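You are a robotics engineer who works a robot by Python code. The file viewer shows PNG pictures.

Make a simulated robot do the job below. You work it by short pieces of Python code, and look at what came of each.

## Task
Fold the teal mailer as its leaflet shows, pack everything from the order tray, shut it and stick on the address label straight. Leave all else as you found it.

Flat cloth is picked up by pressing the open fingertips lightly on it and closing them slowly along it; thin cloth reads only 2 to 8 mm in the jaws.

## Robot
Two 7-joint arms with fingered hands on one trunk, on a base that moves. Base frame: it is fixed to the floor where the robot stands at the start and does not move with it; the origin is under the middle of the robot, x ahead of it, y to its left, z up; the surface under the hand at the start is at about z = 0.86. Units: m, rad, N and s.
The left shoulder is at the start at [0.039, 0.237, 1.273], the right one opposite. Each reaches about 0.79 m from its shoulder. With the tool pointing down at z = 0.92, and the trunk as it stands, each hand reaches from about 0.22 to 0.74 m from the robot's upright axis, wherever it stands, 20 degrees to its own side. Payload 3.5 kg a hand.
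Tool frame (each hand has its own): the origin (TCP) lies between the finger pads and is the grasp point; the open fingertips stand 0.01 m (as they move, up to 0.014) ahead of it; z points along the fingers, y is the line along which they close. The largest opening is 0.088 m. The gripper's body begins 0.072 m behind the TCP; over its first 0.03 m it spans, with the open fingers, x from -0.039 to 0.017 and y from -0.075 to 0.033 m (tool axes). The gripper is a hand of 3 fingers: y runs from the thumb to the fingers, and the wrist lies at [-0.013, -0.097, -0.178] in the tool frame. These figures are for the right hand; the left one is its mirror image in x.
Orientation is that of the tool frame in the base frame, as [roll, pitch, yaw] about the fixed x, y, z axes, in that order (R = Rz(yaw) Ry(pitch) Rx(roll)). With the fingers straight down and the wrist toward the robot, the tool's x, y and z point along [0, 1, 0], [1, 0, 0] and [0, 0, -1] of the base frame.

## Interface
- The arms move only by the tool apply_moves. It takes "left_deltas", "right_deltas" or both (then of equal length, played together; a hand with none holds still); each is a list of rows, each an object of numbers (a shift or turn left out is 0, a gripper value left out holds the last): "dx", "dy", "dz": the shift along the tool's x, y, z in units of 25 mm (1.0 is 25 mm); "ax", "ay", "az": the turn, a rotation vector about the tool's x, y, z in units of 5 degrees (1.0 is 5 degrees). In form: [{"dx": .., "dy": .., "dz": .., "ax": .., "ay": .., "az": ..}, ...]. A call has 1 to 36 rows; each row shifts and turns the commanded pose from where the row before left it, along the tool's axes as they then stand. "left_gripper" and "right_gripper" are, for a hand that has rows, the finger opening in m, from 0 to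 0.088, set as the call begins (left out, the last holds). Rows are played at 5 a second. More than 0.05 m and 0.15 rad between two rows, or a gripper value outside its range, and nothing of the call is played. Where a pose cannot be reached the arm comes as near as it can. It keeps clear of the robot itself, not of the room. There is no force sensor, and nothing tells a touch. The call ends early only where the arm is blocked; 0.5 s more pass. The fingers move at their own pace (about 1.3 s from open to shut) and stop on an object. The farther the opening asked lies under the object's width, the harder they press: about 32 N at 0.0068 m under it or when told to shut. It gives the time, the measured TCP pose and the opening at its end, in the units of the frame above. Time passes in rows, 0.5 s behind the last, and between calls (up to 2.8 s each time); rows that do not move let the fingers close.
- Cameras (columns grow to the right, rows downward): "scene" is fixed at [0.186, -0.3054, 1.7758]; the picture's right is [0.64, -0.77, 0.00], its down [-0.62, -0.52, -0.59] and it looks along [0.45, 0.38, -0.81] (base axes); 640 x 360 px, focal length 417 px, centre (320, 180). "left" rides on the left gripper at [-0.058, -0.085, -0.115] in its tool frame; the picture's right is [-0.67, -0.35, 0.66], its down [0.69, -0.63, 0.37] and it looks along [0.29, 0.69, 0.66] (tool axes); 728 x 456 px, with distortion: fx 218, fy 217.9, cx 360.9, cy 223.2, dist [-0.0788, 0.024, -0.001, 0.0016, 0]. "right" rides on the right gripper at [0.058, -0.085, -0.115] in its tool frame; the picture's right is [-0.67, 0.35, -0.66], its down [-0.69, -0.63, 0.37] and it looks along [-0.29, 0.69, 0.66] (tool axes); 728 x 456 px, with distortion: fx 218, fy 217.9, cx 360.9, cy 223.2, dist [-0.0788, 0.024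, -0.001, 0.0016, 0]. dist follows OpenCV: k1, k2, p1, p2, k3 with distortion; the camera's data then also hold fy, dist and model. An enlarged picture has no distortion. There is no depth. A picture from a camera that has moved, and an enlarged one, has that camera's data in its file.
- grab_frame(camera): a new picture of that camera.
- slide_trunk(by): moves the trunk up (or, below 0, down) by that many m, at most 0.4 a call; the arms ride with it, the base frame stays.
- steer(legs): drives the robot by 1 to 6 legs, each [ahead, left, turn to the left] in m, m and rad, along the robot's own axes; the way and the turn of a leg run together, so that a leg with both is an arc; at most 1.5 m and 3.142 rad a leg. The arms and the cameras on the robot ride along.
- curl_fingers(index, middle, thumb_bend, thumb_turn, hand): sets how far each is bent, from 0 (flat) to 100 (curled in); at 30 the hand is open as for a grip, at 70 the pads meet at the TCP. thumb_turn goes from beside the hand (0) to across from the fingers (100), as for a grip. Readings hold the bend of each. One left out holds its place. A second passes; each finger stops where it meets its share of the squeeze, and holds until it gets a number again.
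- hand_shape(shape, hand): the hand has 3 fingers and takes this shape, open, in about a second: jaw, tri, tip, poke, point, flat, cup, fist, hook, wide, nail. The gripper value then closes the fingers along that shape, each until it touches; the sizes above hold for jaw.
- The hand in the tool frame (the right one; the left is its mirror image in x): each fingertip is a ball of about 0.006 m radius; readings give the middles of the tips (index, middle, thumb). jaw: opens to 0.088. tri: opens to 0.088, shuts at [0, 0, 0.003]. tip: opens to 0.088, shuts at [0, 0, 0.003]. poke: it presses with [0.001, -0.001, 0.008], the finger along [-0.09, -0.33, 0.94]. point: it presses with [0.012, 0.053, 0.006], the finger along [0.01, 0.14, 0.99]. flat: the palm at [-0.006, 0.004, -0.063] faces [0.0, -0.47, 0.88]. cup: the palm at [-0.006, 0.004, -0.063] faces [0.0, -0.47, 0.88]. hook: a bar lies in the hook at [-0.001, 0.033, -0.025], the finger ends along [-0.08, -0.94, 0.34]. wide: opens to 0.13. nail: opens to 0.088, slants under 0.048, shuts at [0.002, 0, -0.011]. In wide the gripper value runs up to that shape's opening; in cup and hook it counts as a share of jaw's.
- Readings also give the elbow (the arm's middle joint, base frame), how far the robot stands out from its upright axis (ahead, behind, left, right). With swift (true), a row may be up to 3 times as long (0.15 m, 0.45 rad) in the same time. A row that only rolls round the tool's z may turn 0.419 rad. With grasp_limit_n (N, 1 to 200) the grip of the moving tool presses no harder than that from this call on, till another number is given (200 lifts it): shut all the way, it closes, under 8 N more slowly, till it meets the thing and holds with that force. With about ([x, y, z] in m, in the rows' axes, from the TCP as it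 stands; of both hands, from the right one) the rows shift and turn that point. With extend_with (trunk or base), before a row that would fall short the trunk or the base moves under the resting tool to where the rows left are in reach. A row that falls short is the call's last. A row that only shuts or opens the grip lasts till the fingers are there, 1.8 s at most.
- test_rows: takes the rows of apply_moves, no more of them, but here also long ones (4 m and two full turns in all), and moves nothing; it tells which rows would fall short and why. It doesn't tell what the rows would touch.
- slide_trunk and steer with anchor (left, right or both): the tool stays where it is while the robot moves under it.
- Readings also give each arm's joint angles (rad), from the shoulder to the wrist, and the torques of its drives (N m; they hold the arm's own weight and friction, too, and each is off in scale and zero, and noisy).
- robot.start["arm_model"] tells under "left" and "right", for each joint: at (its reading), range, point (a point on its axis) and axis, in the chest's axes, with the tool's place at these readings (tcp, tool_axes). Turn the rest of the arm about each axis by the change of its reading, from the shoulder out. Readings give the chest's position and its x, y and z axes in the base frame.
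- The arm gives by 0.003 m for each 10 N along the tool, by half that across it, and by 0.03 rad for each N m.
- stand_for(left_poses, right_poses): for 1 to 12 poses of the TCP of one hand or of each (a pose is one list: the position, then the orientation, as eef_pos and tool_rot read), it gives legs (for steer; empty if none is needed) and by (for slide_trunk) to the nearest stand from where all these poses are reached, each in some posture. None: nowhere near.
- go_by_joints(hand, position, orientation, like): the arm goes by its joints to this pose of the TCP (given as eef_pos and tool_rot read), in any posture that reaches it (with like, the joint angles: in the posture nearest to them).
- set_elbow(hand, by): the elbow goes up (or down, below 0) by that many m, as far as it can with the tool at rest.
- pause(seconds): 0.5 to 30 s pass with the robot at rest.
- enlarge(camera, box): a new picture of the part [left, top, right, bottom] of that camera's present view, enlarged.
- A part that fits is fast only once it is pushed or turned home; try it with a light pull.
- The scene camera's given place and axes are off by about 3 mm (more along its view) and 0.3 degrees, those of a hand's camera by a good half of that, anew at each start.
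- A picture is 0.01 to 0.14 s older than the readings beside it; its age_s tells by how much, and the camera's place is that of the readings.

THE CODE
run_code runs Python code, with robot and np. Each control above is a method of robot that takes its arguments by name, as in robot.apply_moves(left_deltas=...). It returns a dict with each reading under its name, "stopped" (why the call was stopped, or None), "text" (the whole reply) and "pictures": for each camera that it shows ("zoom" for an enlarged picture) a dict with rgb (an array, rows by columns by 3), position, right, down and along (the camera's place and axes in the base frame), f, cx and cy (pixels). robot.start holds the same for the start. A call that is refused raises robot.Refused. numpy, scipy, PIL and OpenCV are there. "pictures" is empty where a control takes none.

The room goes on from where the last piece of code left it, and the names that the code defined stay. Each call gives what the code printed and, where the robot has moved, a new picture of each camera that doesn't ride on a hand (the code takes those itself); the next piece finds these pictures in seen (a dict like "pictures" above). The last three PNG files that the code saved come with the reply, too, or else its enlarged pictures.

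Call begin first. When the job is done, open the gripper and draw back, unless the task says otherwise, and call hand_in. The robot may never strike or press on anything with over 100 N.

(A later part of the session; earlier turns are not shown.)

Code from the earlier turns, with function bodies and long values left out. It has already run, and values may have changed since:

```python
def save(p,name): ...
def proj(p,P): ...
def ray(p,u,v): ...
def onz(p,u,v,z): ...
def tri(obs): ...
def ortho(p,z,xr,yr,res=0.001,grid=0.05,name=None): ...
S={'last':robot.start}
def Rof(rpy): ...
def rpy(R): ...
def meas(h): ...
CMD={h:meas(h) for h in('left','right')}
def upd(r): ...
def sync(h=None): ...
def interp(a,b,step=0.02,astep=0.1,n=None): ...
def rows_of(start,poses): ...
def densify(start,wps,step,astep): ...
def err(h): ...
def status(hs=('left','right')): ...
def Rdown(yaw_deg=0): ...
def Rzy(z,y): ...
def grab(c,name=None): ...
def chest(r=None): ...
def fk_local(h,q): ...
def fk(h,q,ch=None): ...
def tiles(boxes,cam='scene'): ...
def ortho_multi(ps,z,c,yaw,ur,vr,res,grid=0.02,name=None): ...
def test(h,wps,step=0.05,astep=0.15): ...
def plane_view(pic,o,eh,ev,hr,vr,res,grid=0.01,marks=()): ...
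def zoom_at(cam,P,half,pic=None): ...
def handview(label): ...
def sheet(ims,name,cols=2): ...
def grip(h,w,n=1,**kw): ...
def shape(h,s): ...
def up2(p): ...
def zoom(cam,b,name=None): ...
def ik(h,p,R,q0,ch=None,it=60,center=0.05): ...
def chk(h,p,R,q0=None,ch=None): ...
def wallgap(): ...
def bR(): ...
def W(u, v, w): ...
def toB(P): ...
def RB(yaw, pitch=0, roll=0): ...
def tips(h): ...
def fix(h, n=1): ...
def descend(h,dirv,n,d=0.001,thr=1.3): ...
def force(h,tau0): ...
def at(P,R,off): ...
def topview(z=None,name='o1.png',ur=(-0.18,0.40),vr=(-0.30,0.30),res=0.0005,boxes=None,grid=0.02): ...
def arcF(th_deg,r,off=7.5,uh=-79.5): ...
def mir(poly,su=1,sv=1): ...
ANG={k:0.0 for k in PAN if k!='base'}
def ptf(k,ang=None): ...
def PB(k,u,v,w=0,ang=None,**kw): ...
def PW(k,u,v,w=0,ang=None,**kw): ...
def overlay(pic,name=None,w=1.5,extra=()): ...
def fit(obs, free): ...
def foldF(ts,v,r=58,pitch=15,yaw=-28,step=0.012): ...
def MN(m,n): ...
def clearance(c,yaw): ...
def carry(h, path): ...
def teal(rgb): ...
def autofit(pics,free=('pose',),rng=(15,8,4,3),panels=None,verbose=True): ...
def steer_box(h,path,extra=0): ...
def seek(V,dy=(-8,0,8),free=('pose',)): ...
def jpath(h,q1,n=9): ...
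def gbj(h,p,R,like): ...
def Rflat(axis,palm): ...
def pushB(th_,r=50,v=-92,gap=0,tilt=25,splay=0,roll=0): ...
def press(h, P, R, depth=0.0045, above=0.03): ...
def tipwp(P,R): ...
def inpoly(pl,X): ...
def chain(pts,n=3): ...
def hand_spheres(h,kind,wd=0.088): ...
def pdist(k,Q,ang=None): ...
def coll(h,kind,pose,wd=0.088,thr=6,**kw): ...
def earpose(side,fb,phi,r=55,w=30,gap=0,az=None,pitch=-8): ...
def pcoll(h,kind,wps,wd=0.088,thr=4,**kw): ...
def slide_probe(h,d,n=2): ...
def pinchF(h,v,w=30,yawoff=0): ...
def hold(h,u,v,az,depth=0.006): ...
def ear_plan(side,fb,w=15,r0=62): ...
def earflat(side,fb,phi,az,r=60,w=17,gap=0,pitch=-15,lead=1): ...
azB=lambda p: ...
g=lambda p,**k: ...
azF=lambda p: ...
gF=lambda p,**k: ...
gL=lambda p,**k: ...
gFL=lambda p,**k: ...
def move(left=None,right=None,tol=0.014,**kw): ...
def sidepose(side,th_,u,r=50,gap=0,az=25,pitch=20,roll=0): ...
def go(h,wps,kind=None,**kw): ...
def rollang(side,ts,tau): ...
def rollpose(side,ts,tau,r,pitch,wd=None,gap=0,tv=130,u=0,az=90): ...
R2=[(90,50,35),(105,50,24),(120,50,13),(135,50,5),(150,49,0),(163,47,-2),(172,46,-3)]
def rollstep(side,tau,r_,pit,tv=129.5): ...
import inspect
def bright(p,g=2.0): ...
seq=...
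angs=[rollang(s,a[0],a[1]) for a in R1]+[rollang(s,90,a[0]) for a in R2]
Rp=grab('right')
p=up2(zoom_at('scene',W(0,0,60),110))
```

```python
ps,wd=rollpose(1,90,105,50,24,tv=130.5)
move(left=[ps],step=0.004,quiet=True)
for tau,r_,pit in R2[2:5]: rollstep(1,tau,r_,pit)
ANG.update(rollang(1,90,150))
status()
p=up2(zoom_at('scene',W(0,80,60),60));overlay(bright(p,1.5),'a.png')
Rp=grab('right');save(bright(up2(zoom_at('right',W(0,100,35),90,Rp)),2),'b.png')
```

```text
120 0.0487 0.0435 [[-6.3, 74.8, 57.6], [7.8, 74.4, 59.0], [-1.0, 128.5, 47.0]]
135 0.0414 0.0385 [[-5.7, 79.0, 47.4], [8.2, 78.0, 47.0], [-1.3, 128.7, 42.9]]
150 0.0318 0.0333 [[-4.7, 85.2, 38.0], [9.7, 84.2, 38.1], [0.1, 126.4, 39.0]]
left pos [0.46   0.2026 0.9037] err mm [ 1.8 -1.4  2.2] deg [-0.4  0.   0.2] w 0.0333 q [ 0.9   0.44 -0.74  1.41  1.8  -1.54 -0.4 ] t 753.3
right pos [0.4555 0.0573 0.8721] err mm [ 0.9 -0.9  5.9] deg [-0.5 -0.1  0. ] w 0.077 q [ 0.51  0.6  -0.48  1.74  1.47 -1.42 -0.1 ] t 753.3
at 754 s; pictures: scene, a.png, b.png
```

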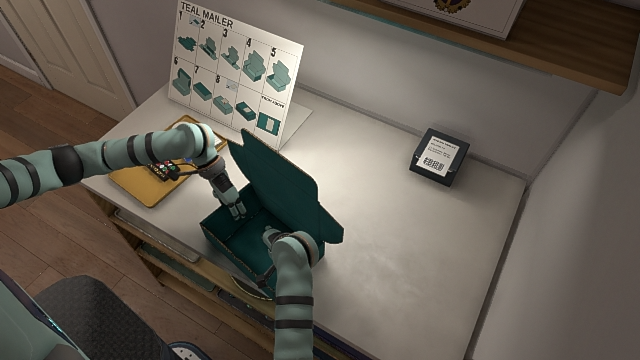

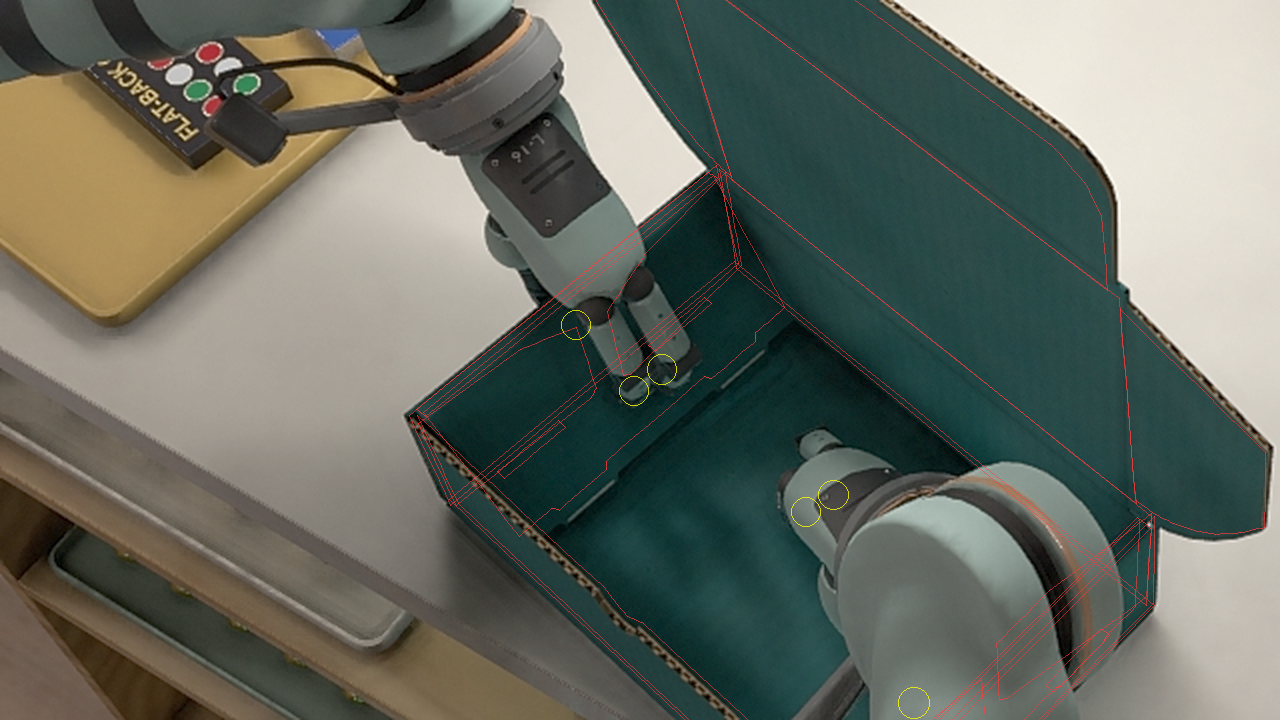

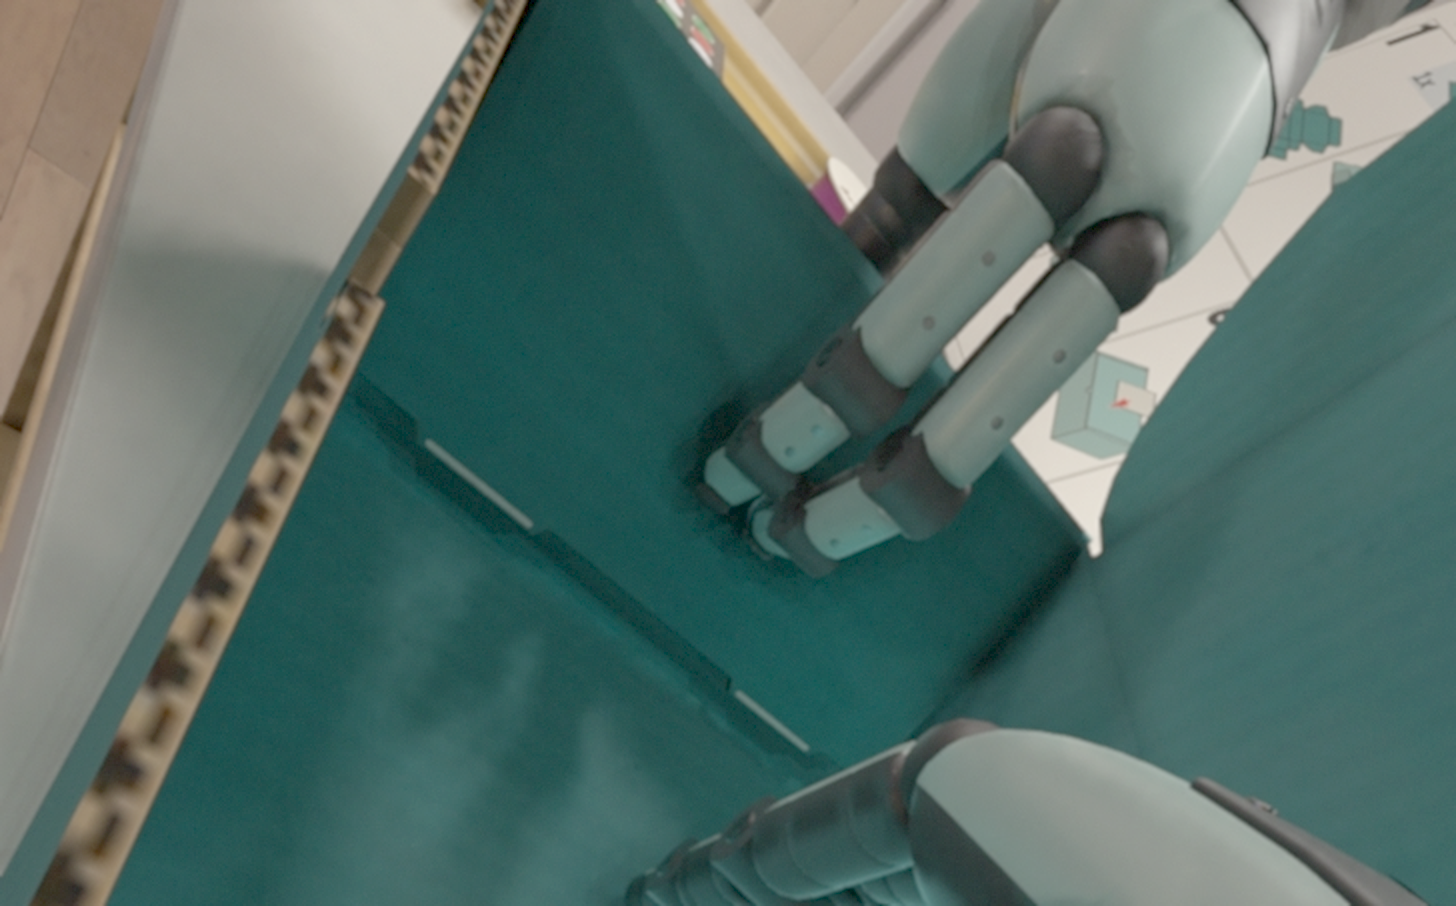

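```python
move(left=[(W(-2,107.5,32),RB(-90,0))],lg=0.029,step=0.004,quiet=True)
print(S['last']['left_width'],np.round(toB(tips('left')),1).tolist(),np.round(err('left')[0],1))
move(left=[(W(-2,109,21),RB(-90,1))],step=0.004,quiet=True)
print(S['last']['left_width'],np.round(toB(tips('left')),1).tolist(),np.round(err('left')[0],1))
move(left=[(W(-2,112.5,21),RB(-90,1))],lg=0.018,step=0.004,quiet=True)
print(S['last']['left_width'],np.round(toB(tips('left')),1).tolist(),np.round(err('left')[0],1))
Rp=grab('right');save(bright(up2(zoom_at('right',W(0,100,25),80,Rp)),2),'b.png')
```

```text
0.0297 [[-4.9, 86.4, 32.3], [9.0, 86.0, 32.1], [-0.3, 129.0, 32.2]] [ 2.  -0.5  3.1]
0.0301 [[-6.1, 88.6, 20.8], [7.8, 88.3, 20.4], [-1.8, 129.7, 21.2]] [0.8 0.4 2.2]
0.0216 [[-6.6, 95.5, 19.1], [7.6, 94.9, 19.0], [-2.0, 128.0, 20.1]] [0.6 0.4 1.1]
at 760 s; pictures: scene, b.png
```

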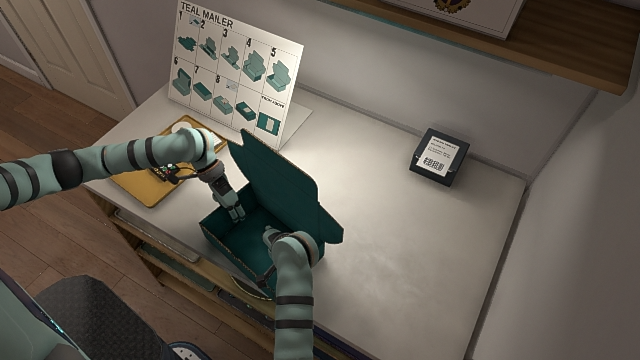

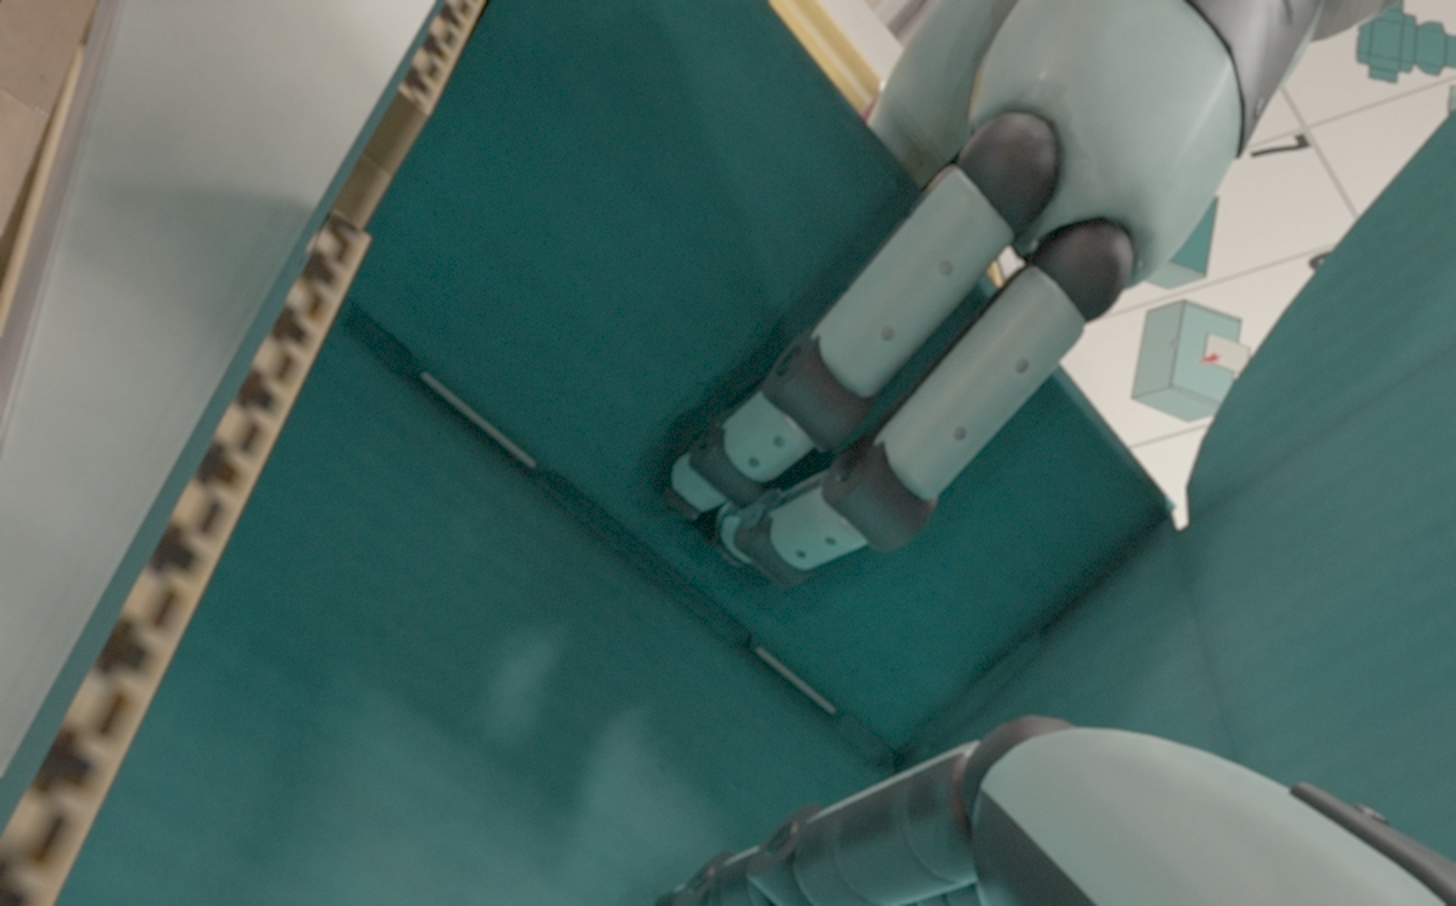

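```python
move(left=[(W(-2,116,21),RB(-90,1))],lg=0.006,step=0.001,quiet=True,grasp_limit_n=34)
grip('left',0.006,n=3)
print(S['last']['left_width'],np.round(toB(tips('left')),1).tolist(),np.round(err('left')[0],1))
Rp=grab('right');save(bright(up2(zoom_at('right',W(0,100,25),80,Rp)),2),'b.png')
save(bright(up2(zoom_at('scene',W(0,110,25),35)),2),'a.png')
```

```text
0.0102 [[-7.1, 107.9, 21.6], [7.1, 106.1, 20.6], [-1.7, 123.5, 21.8]] [0.5 1.3 1.9]
at 765 s; pictures: scene, b.png, a.png
```

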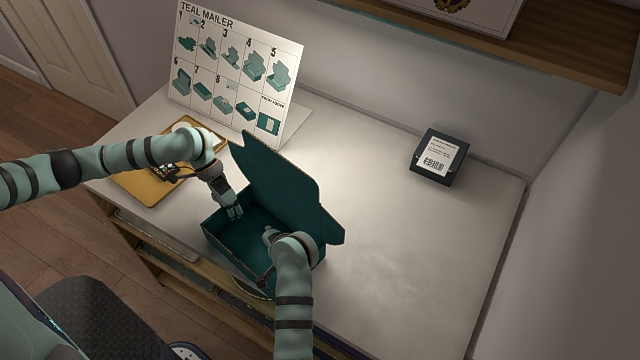

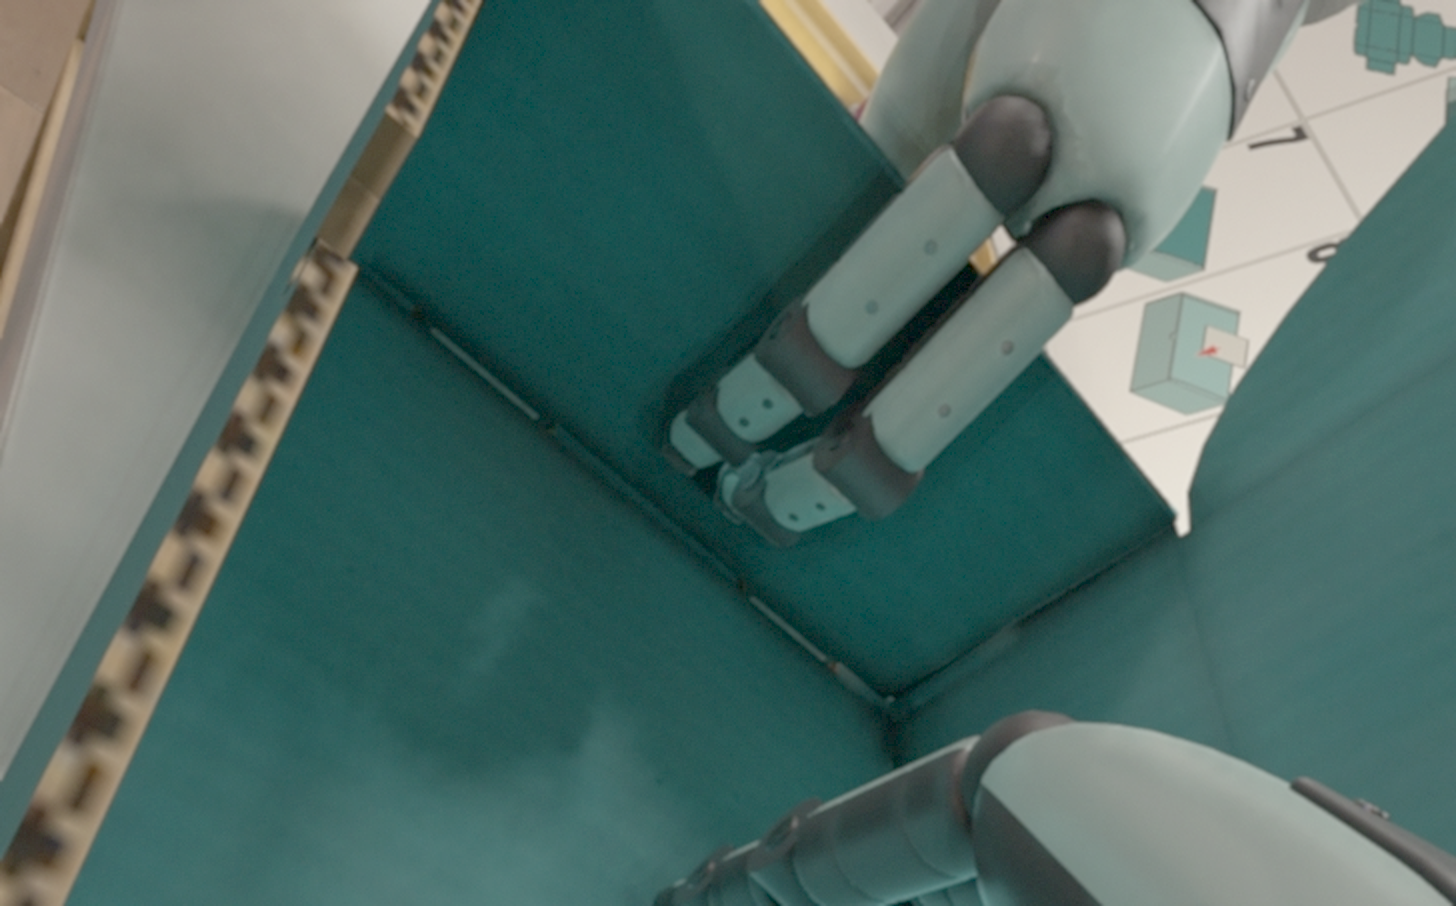

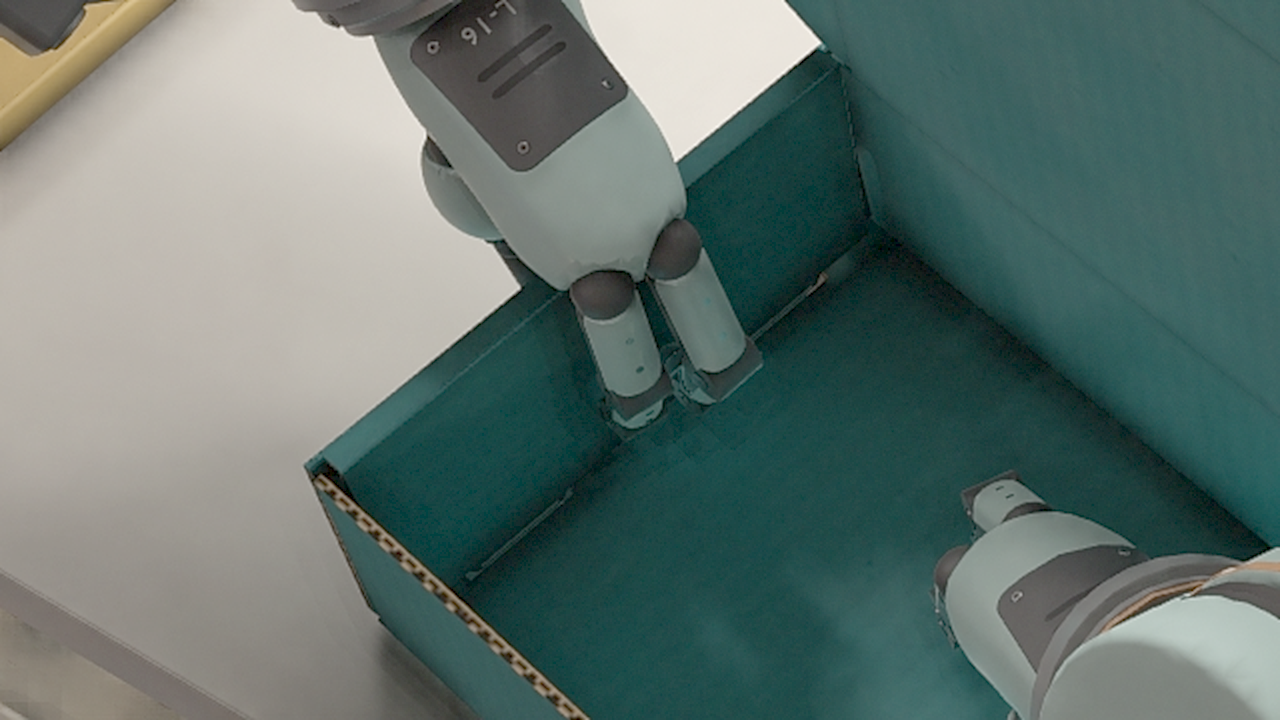

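```python
grip('left',0.016,n=2)
grip('left',0.045,n=2)
Rp=grab('right');save(bright(up2(zoom_at('right',W(0,105,15),60,Rp)),2),'b.png')
ANG.update(rollang(1,90,180))
move(left=[(W(-2,116,125),RB(-90,1))],quiet=True)
pr=CMD['right'][0]
move(right=[(pr+[0,0,0.012],None)],step=0.006,quiet=True)
move(right=[(pr+[-0.01,0,0.15],None)],quiet=True)
move(right=[(W(-40,-220,160),RB(60,0))],left=[(W(-40,220,180),RB(-60,0))],lg=0.088)
p=up2(zoom_at('scene',W(0,0,60),110))
Lp=up2(grab('left'));Rp=up2(grab('right'))
autofit([p,Rp,Lp],free=('pose','lid'),panels=['F','lid','tuck','dR','dL','SR','SL','base'])
overlay(bright(p,1.5),'a.png');overlay(bright(Lp,1.5),'c.png')
```

```text
left pos [0.4263 0.3192 1.0428] err mm [2.  1.6 0.3] deg [ 0.1 -0.   0. ] w 0.0852 q [ 0.88  0.95 -0.57  2.    1.86 -1.54  0.33] t 777.9
right pos [ 0.4097 -0.1206  1.025 ] err mm [1.2 1.5 2.5] deg [-0.2 -0.3  0.2] w 0.082 q [ 0.3   1.14 -0.    2.05  2.   -1.61  0.1 ] t 777.9
autofit [0.4586 0.0945] -1.24 {'lid': 5.9} n 641 med 1.43
at 778 s; pictures: scene, b.png, a.png, c.png
```

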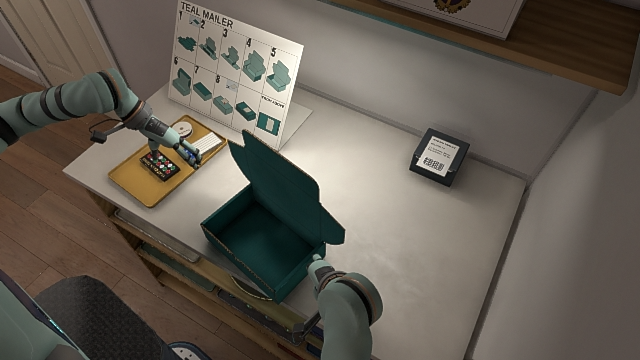

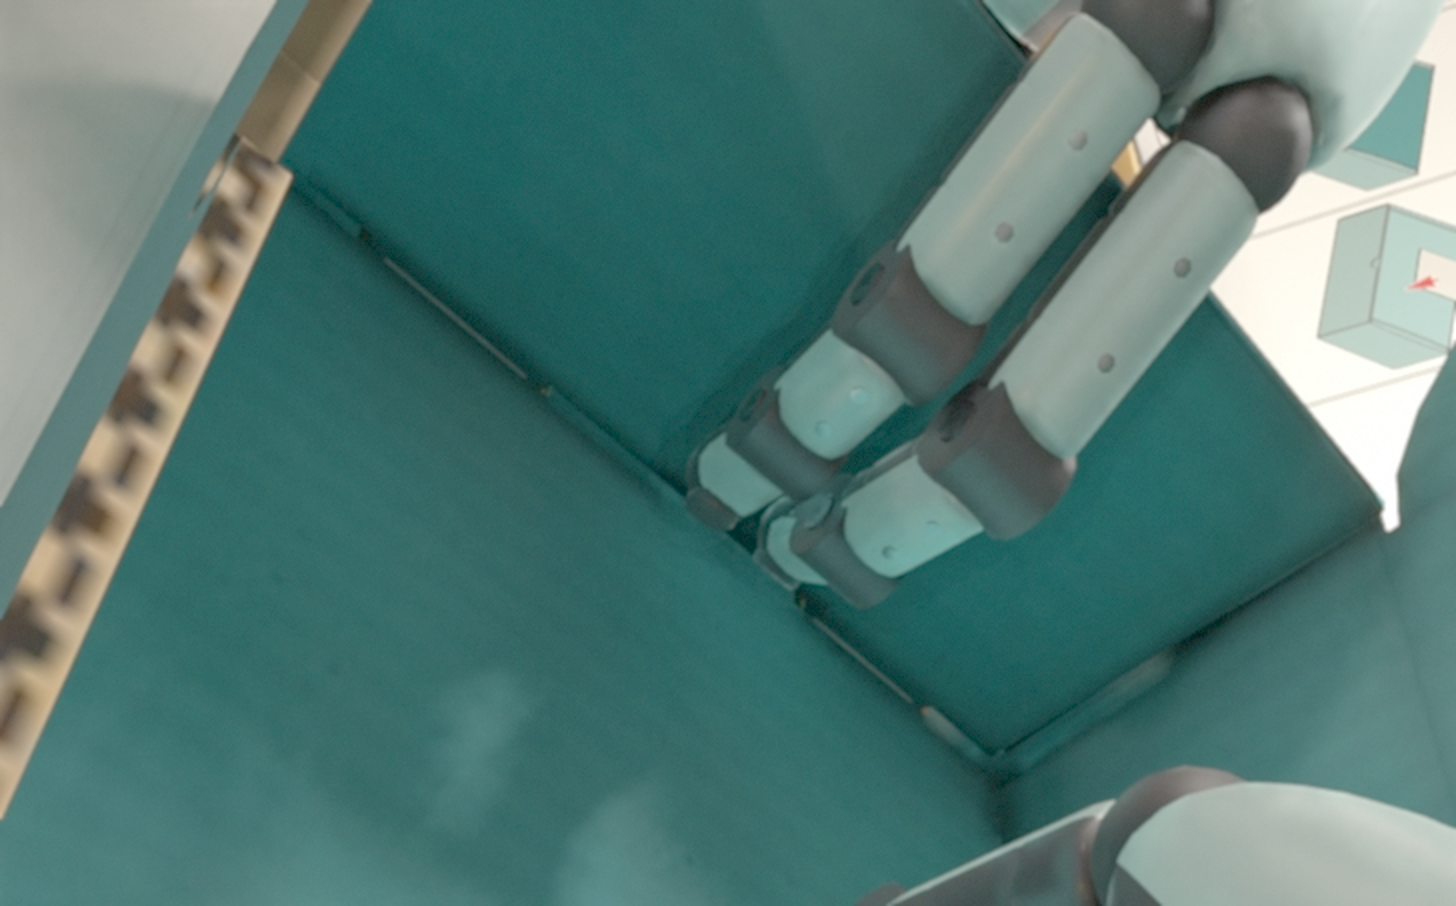

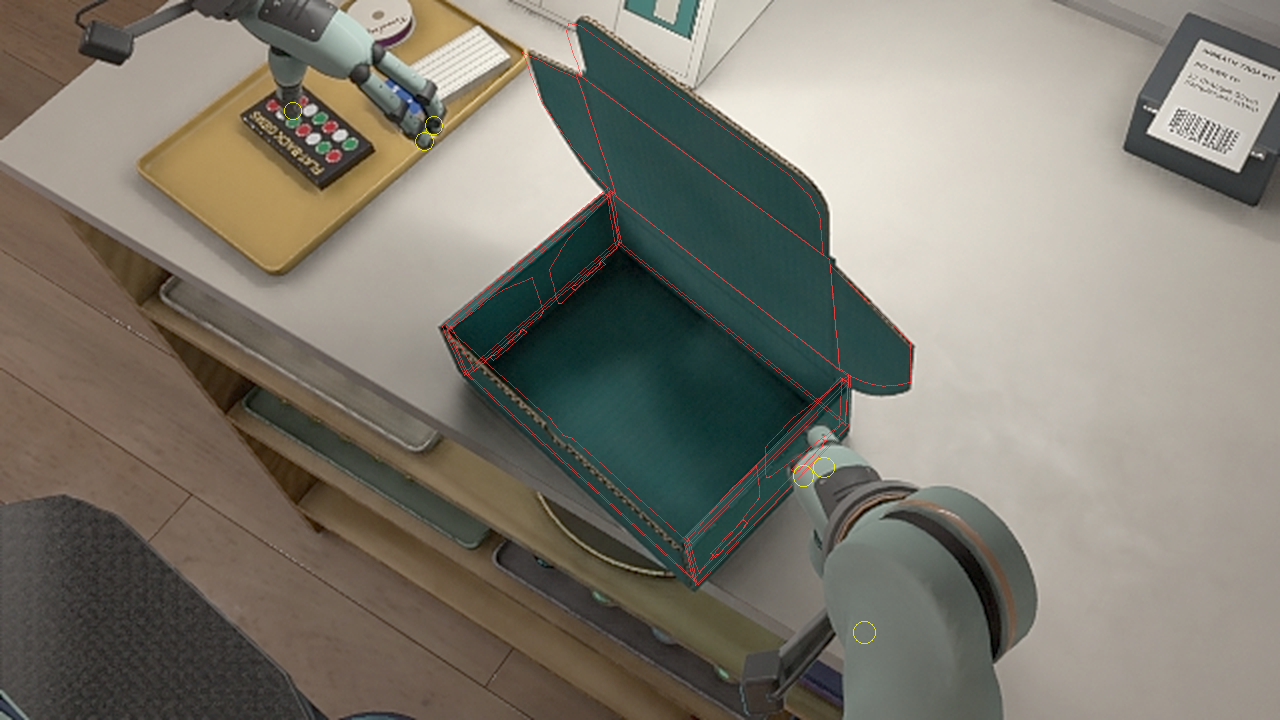

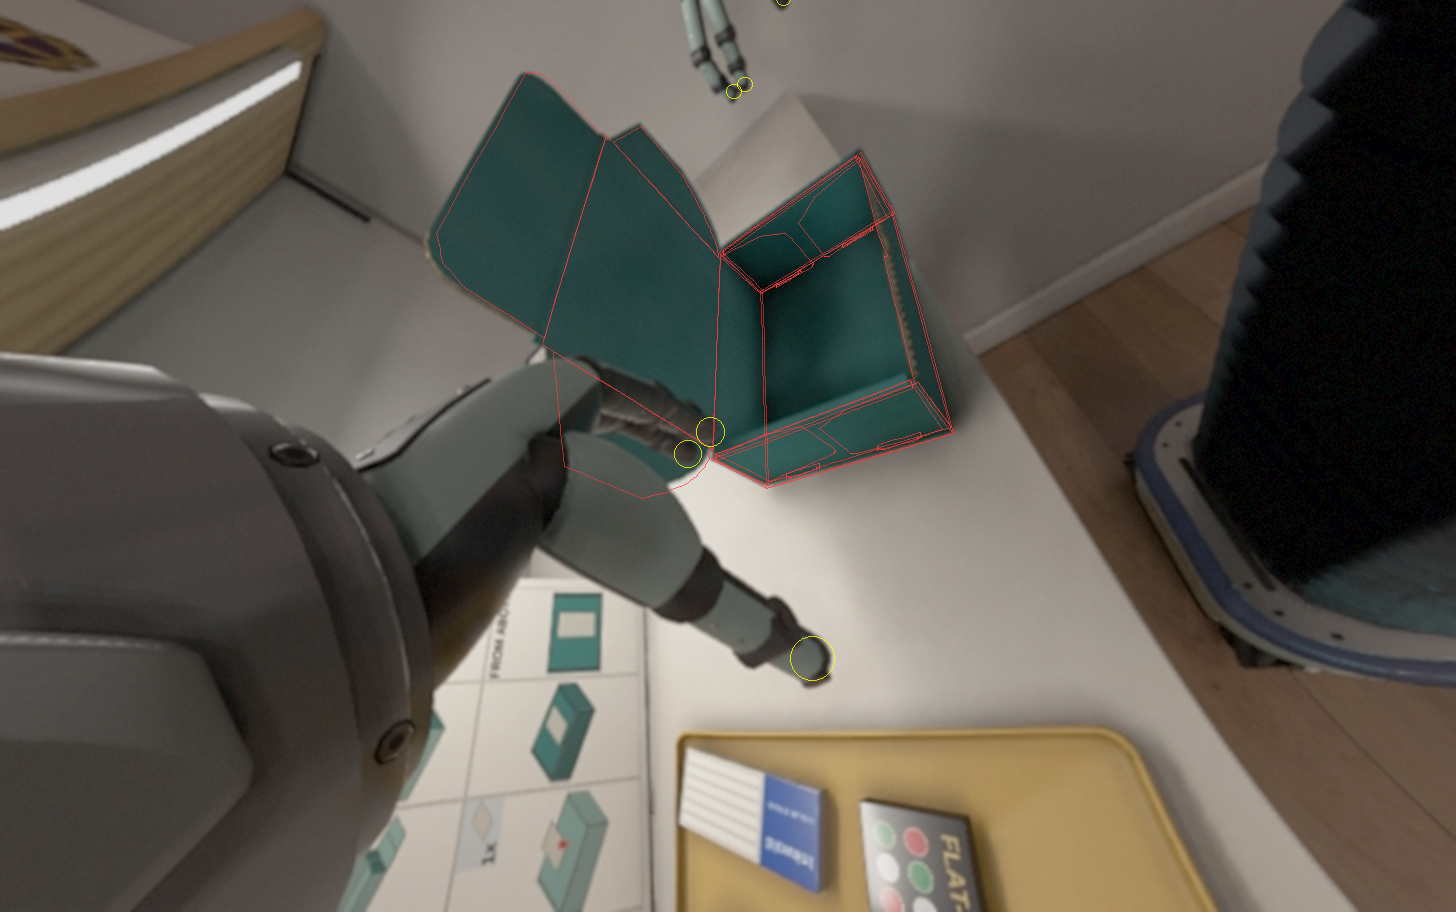

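```python
move(left=[(W(-90,160,200),RB(-30,0))])
z=zoom('scene',[160,30,320,150],'a.png')
z=zoom('scene',[100,110,240,210],'b.png');ZT=z
Lp=up2(grab('left'));save(Lp,'c.png')
```

```text
left pos [0.3713 0.2572 1.0654] err mm [-0.8  0.7  2.9] deg [-0.4 -0.3  0.3] w 0.0852 q [ 1.08  0.91 -0.81  2.35  1.54 -1.78  1.47] t 779.6
at 780 s; pictures: scene, a.png, b.png, c.png
```

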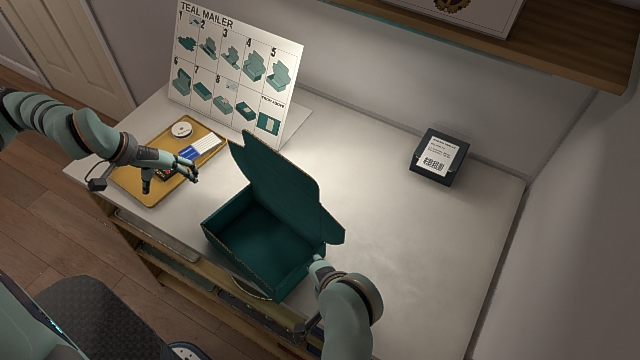

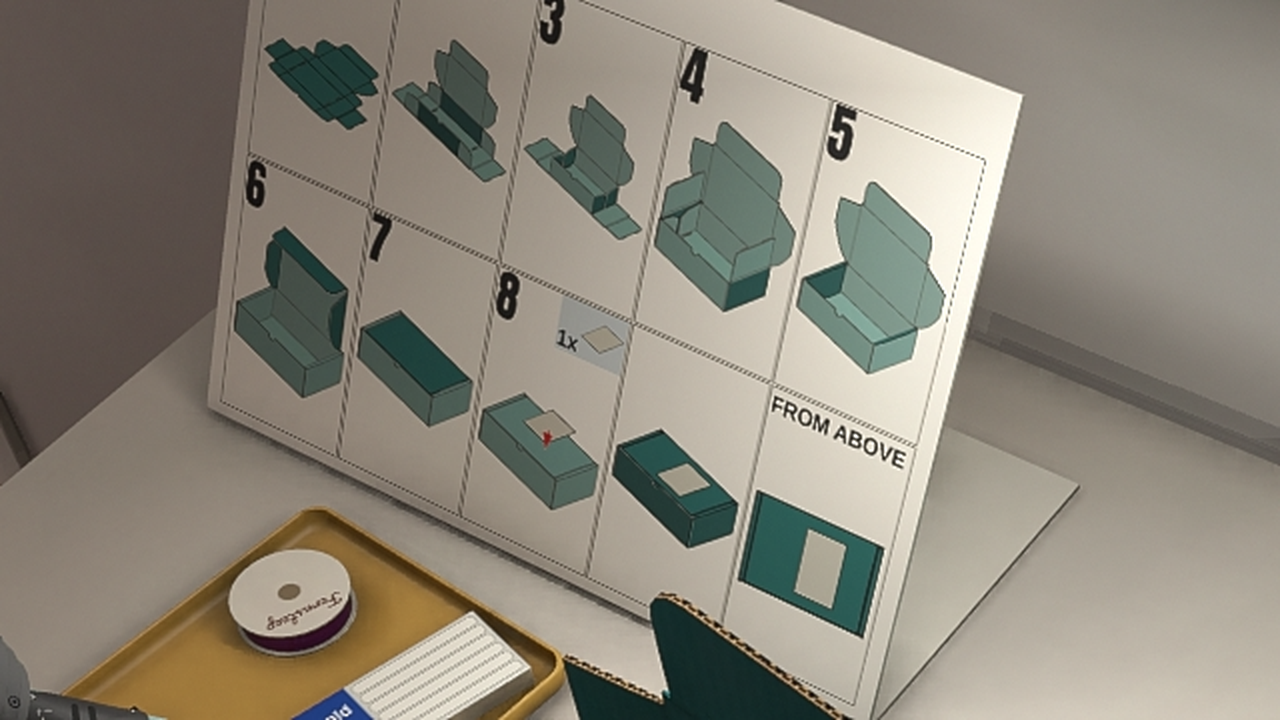

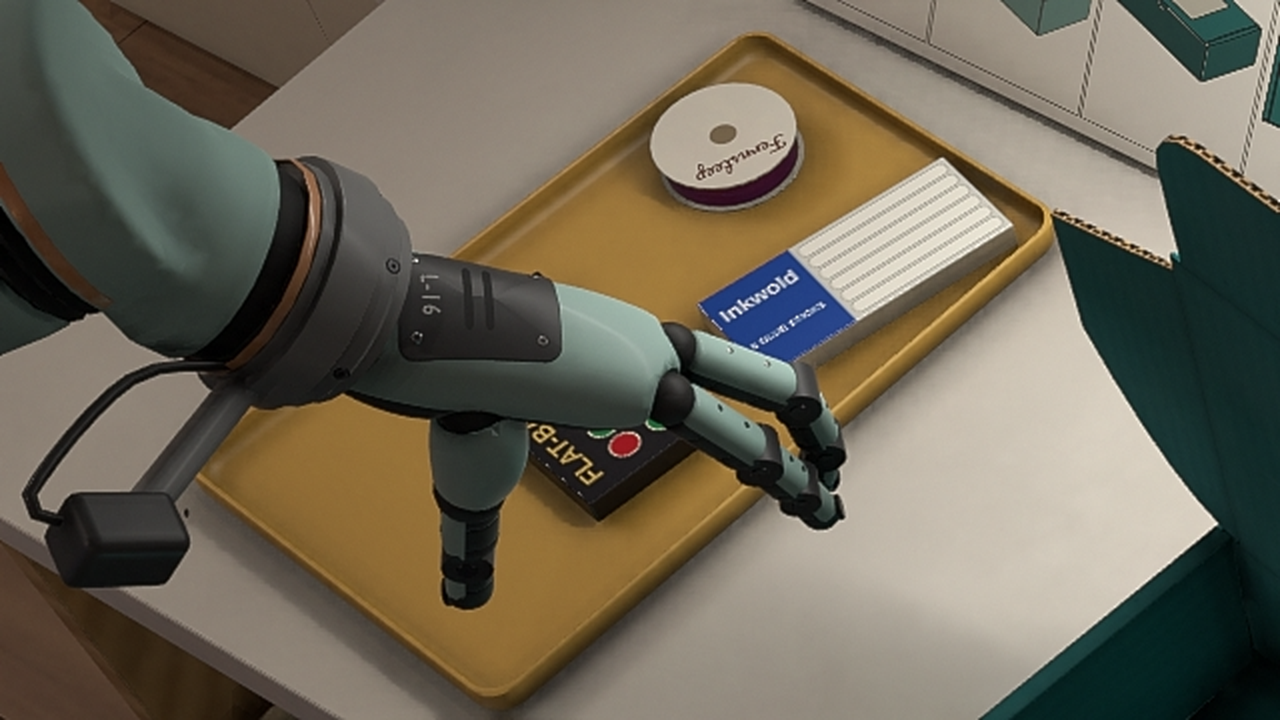

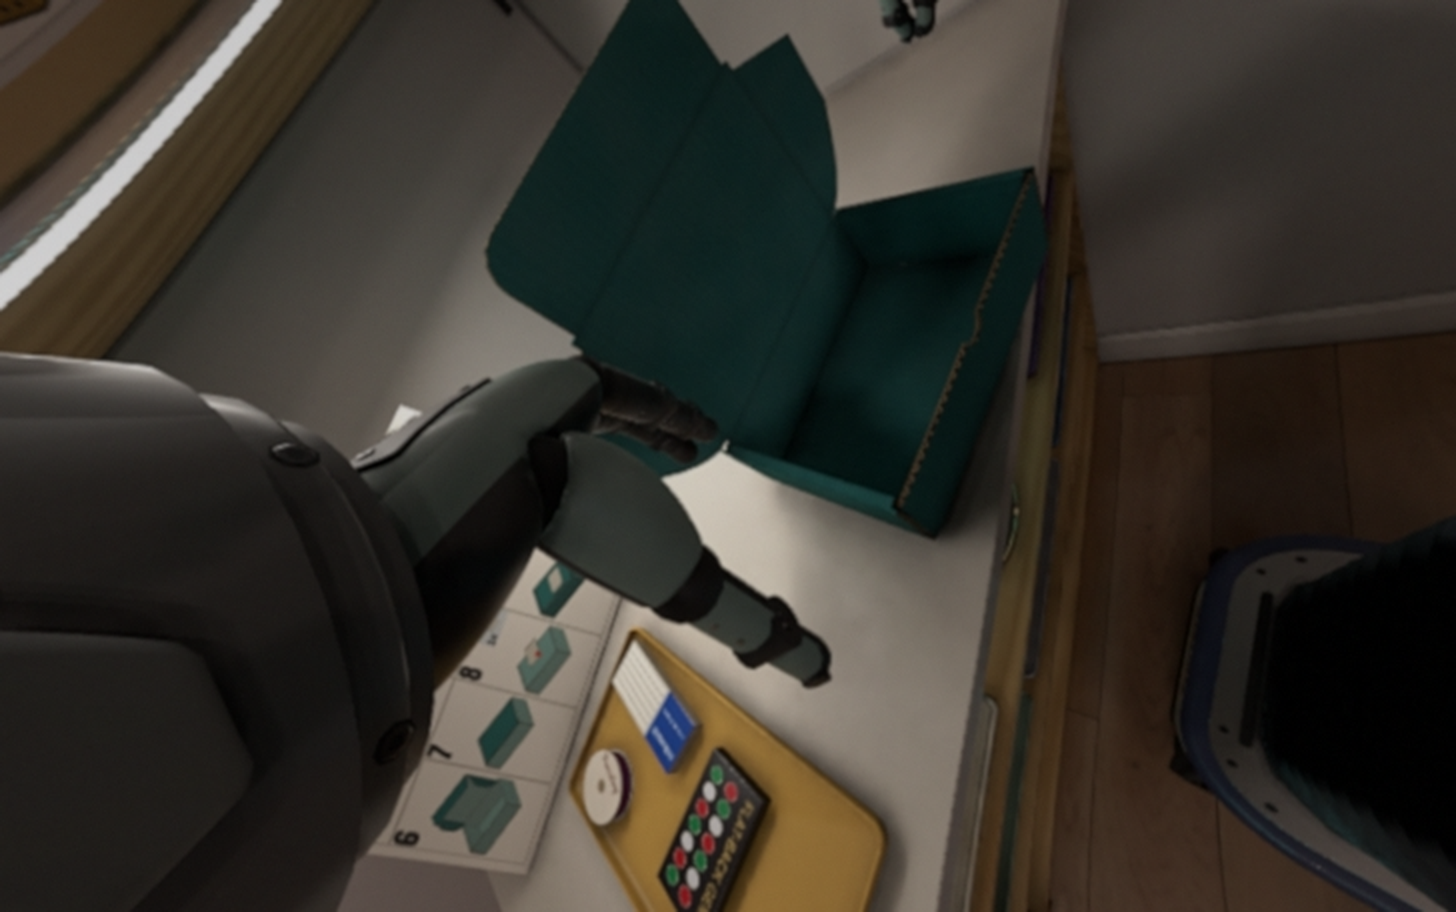

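```python
go('left',[([0.37,0.42,1.06],Rdown(-30)),([0.38,0.60,1.02],Rdown(-55))]);fix('left')
ZT=zoom('scene',[110,108,234,196],'a.png')
Lp=grab('left');save(up2(Lp),'b.png')
ZL=up2(zoom_at('left',np.array([0.52,0.49,0.875]),95,Lp));save(ZL,'c.png')
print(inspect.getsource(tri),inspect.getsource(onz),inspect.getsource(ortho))
```

```text
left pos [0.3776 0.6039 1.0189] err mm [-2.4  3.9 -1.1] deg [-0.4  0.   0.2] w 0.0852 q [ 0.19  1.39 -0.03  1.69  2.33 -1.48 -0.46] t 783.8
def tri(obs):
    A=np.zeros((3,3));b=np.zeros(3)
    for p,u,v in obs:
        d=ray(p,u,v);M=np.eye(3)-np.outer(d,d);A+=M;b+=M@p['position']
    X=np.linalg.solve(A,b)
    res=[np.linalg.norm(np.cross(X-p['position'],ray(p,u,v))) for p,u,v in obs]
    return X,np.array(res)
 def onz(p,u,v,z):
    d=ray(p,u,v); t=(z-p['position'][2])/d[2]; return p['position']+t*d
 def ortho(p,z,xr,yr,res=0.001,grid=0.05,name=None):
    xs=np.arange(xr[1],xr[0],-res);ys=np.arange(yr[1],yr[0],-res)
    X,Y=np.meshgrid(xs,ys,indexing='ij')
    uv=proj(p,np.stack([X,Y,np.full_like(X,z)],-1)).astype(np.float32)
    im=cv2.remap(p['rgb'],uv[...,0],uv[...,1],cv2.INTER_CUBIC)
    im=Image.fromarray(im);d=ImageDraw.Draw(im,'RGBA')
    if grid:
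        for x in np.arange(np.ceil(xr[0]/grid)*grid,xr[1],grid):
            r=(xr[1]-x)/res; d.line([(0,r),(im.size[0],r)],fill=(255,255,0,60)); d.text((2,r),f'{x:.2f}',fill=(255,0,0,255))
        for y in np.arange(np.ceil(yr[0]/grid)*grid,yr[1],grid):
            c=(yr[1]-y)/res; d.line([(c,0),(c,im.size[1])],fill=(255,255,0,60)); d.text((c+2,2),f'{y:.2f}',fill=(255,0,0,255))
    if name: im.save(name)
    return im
at 784 s; pictures: scene, a.png, b.png, c.png
```

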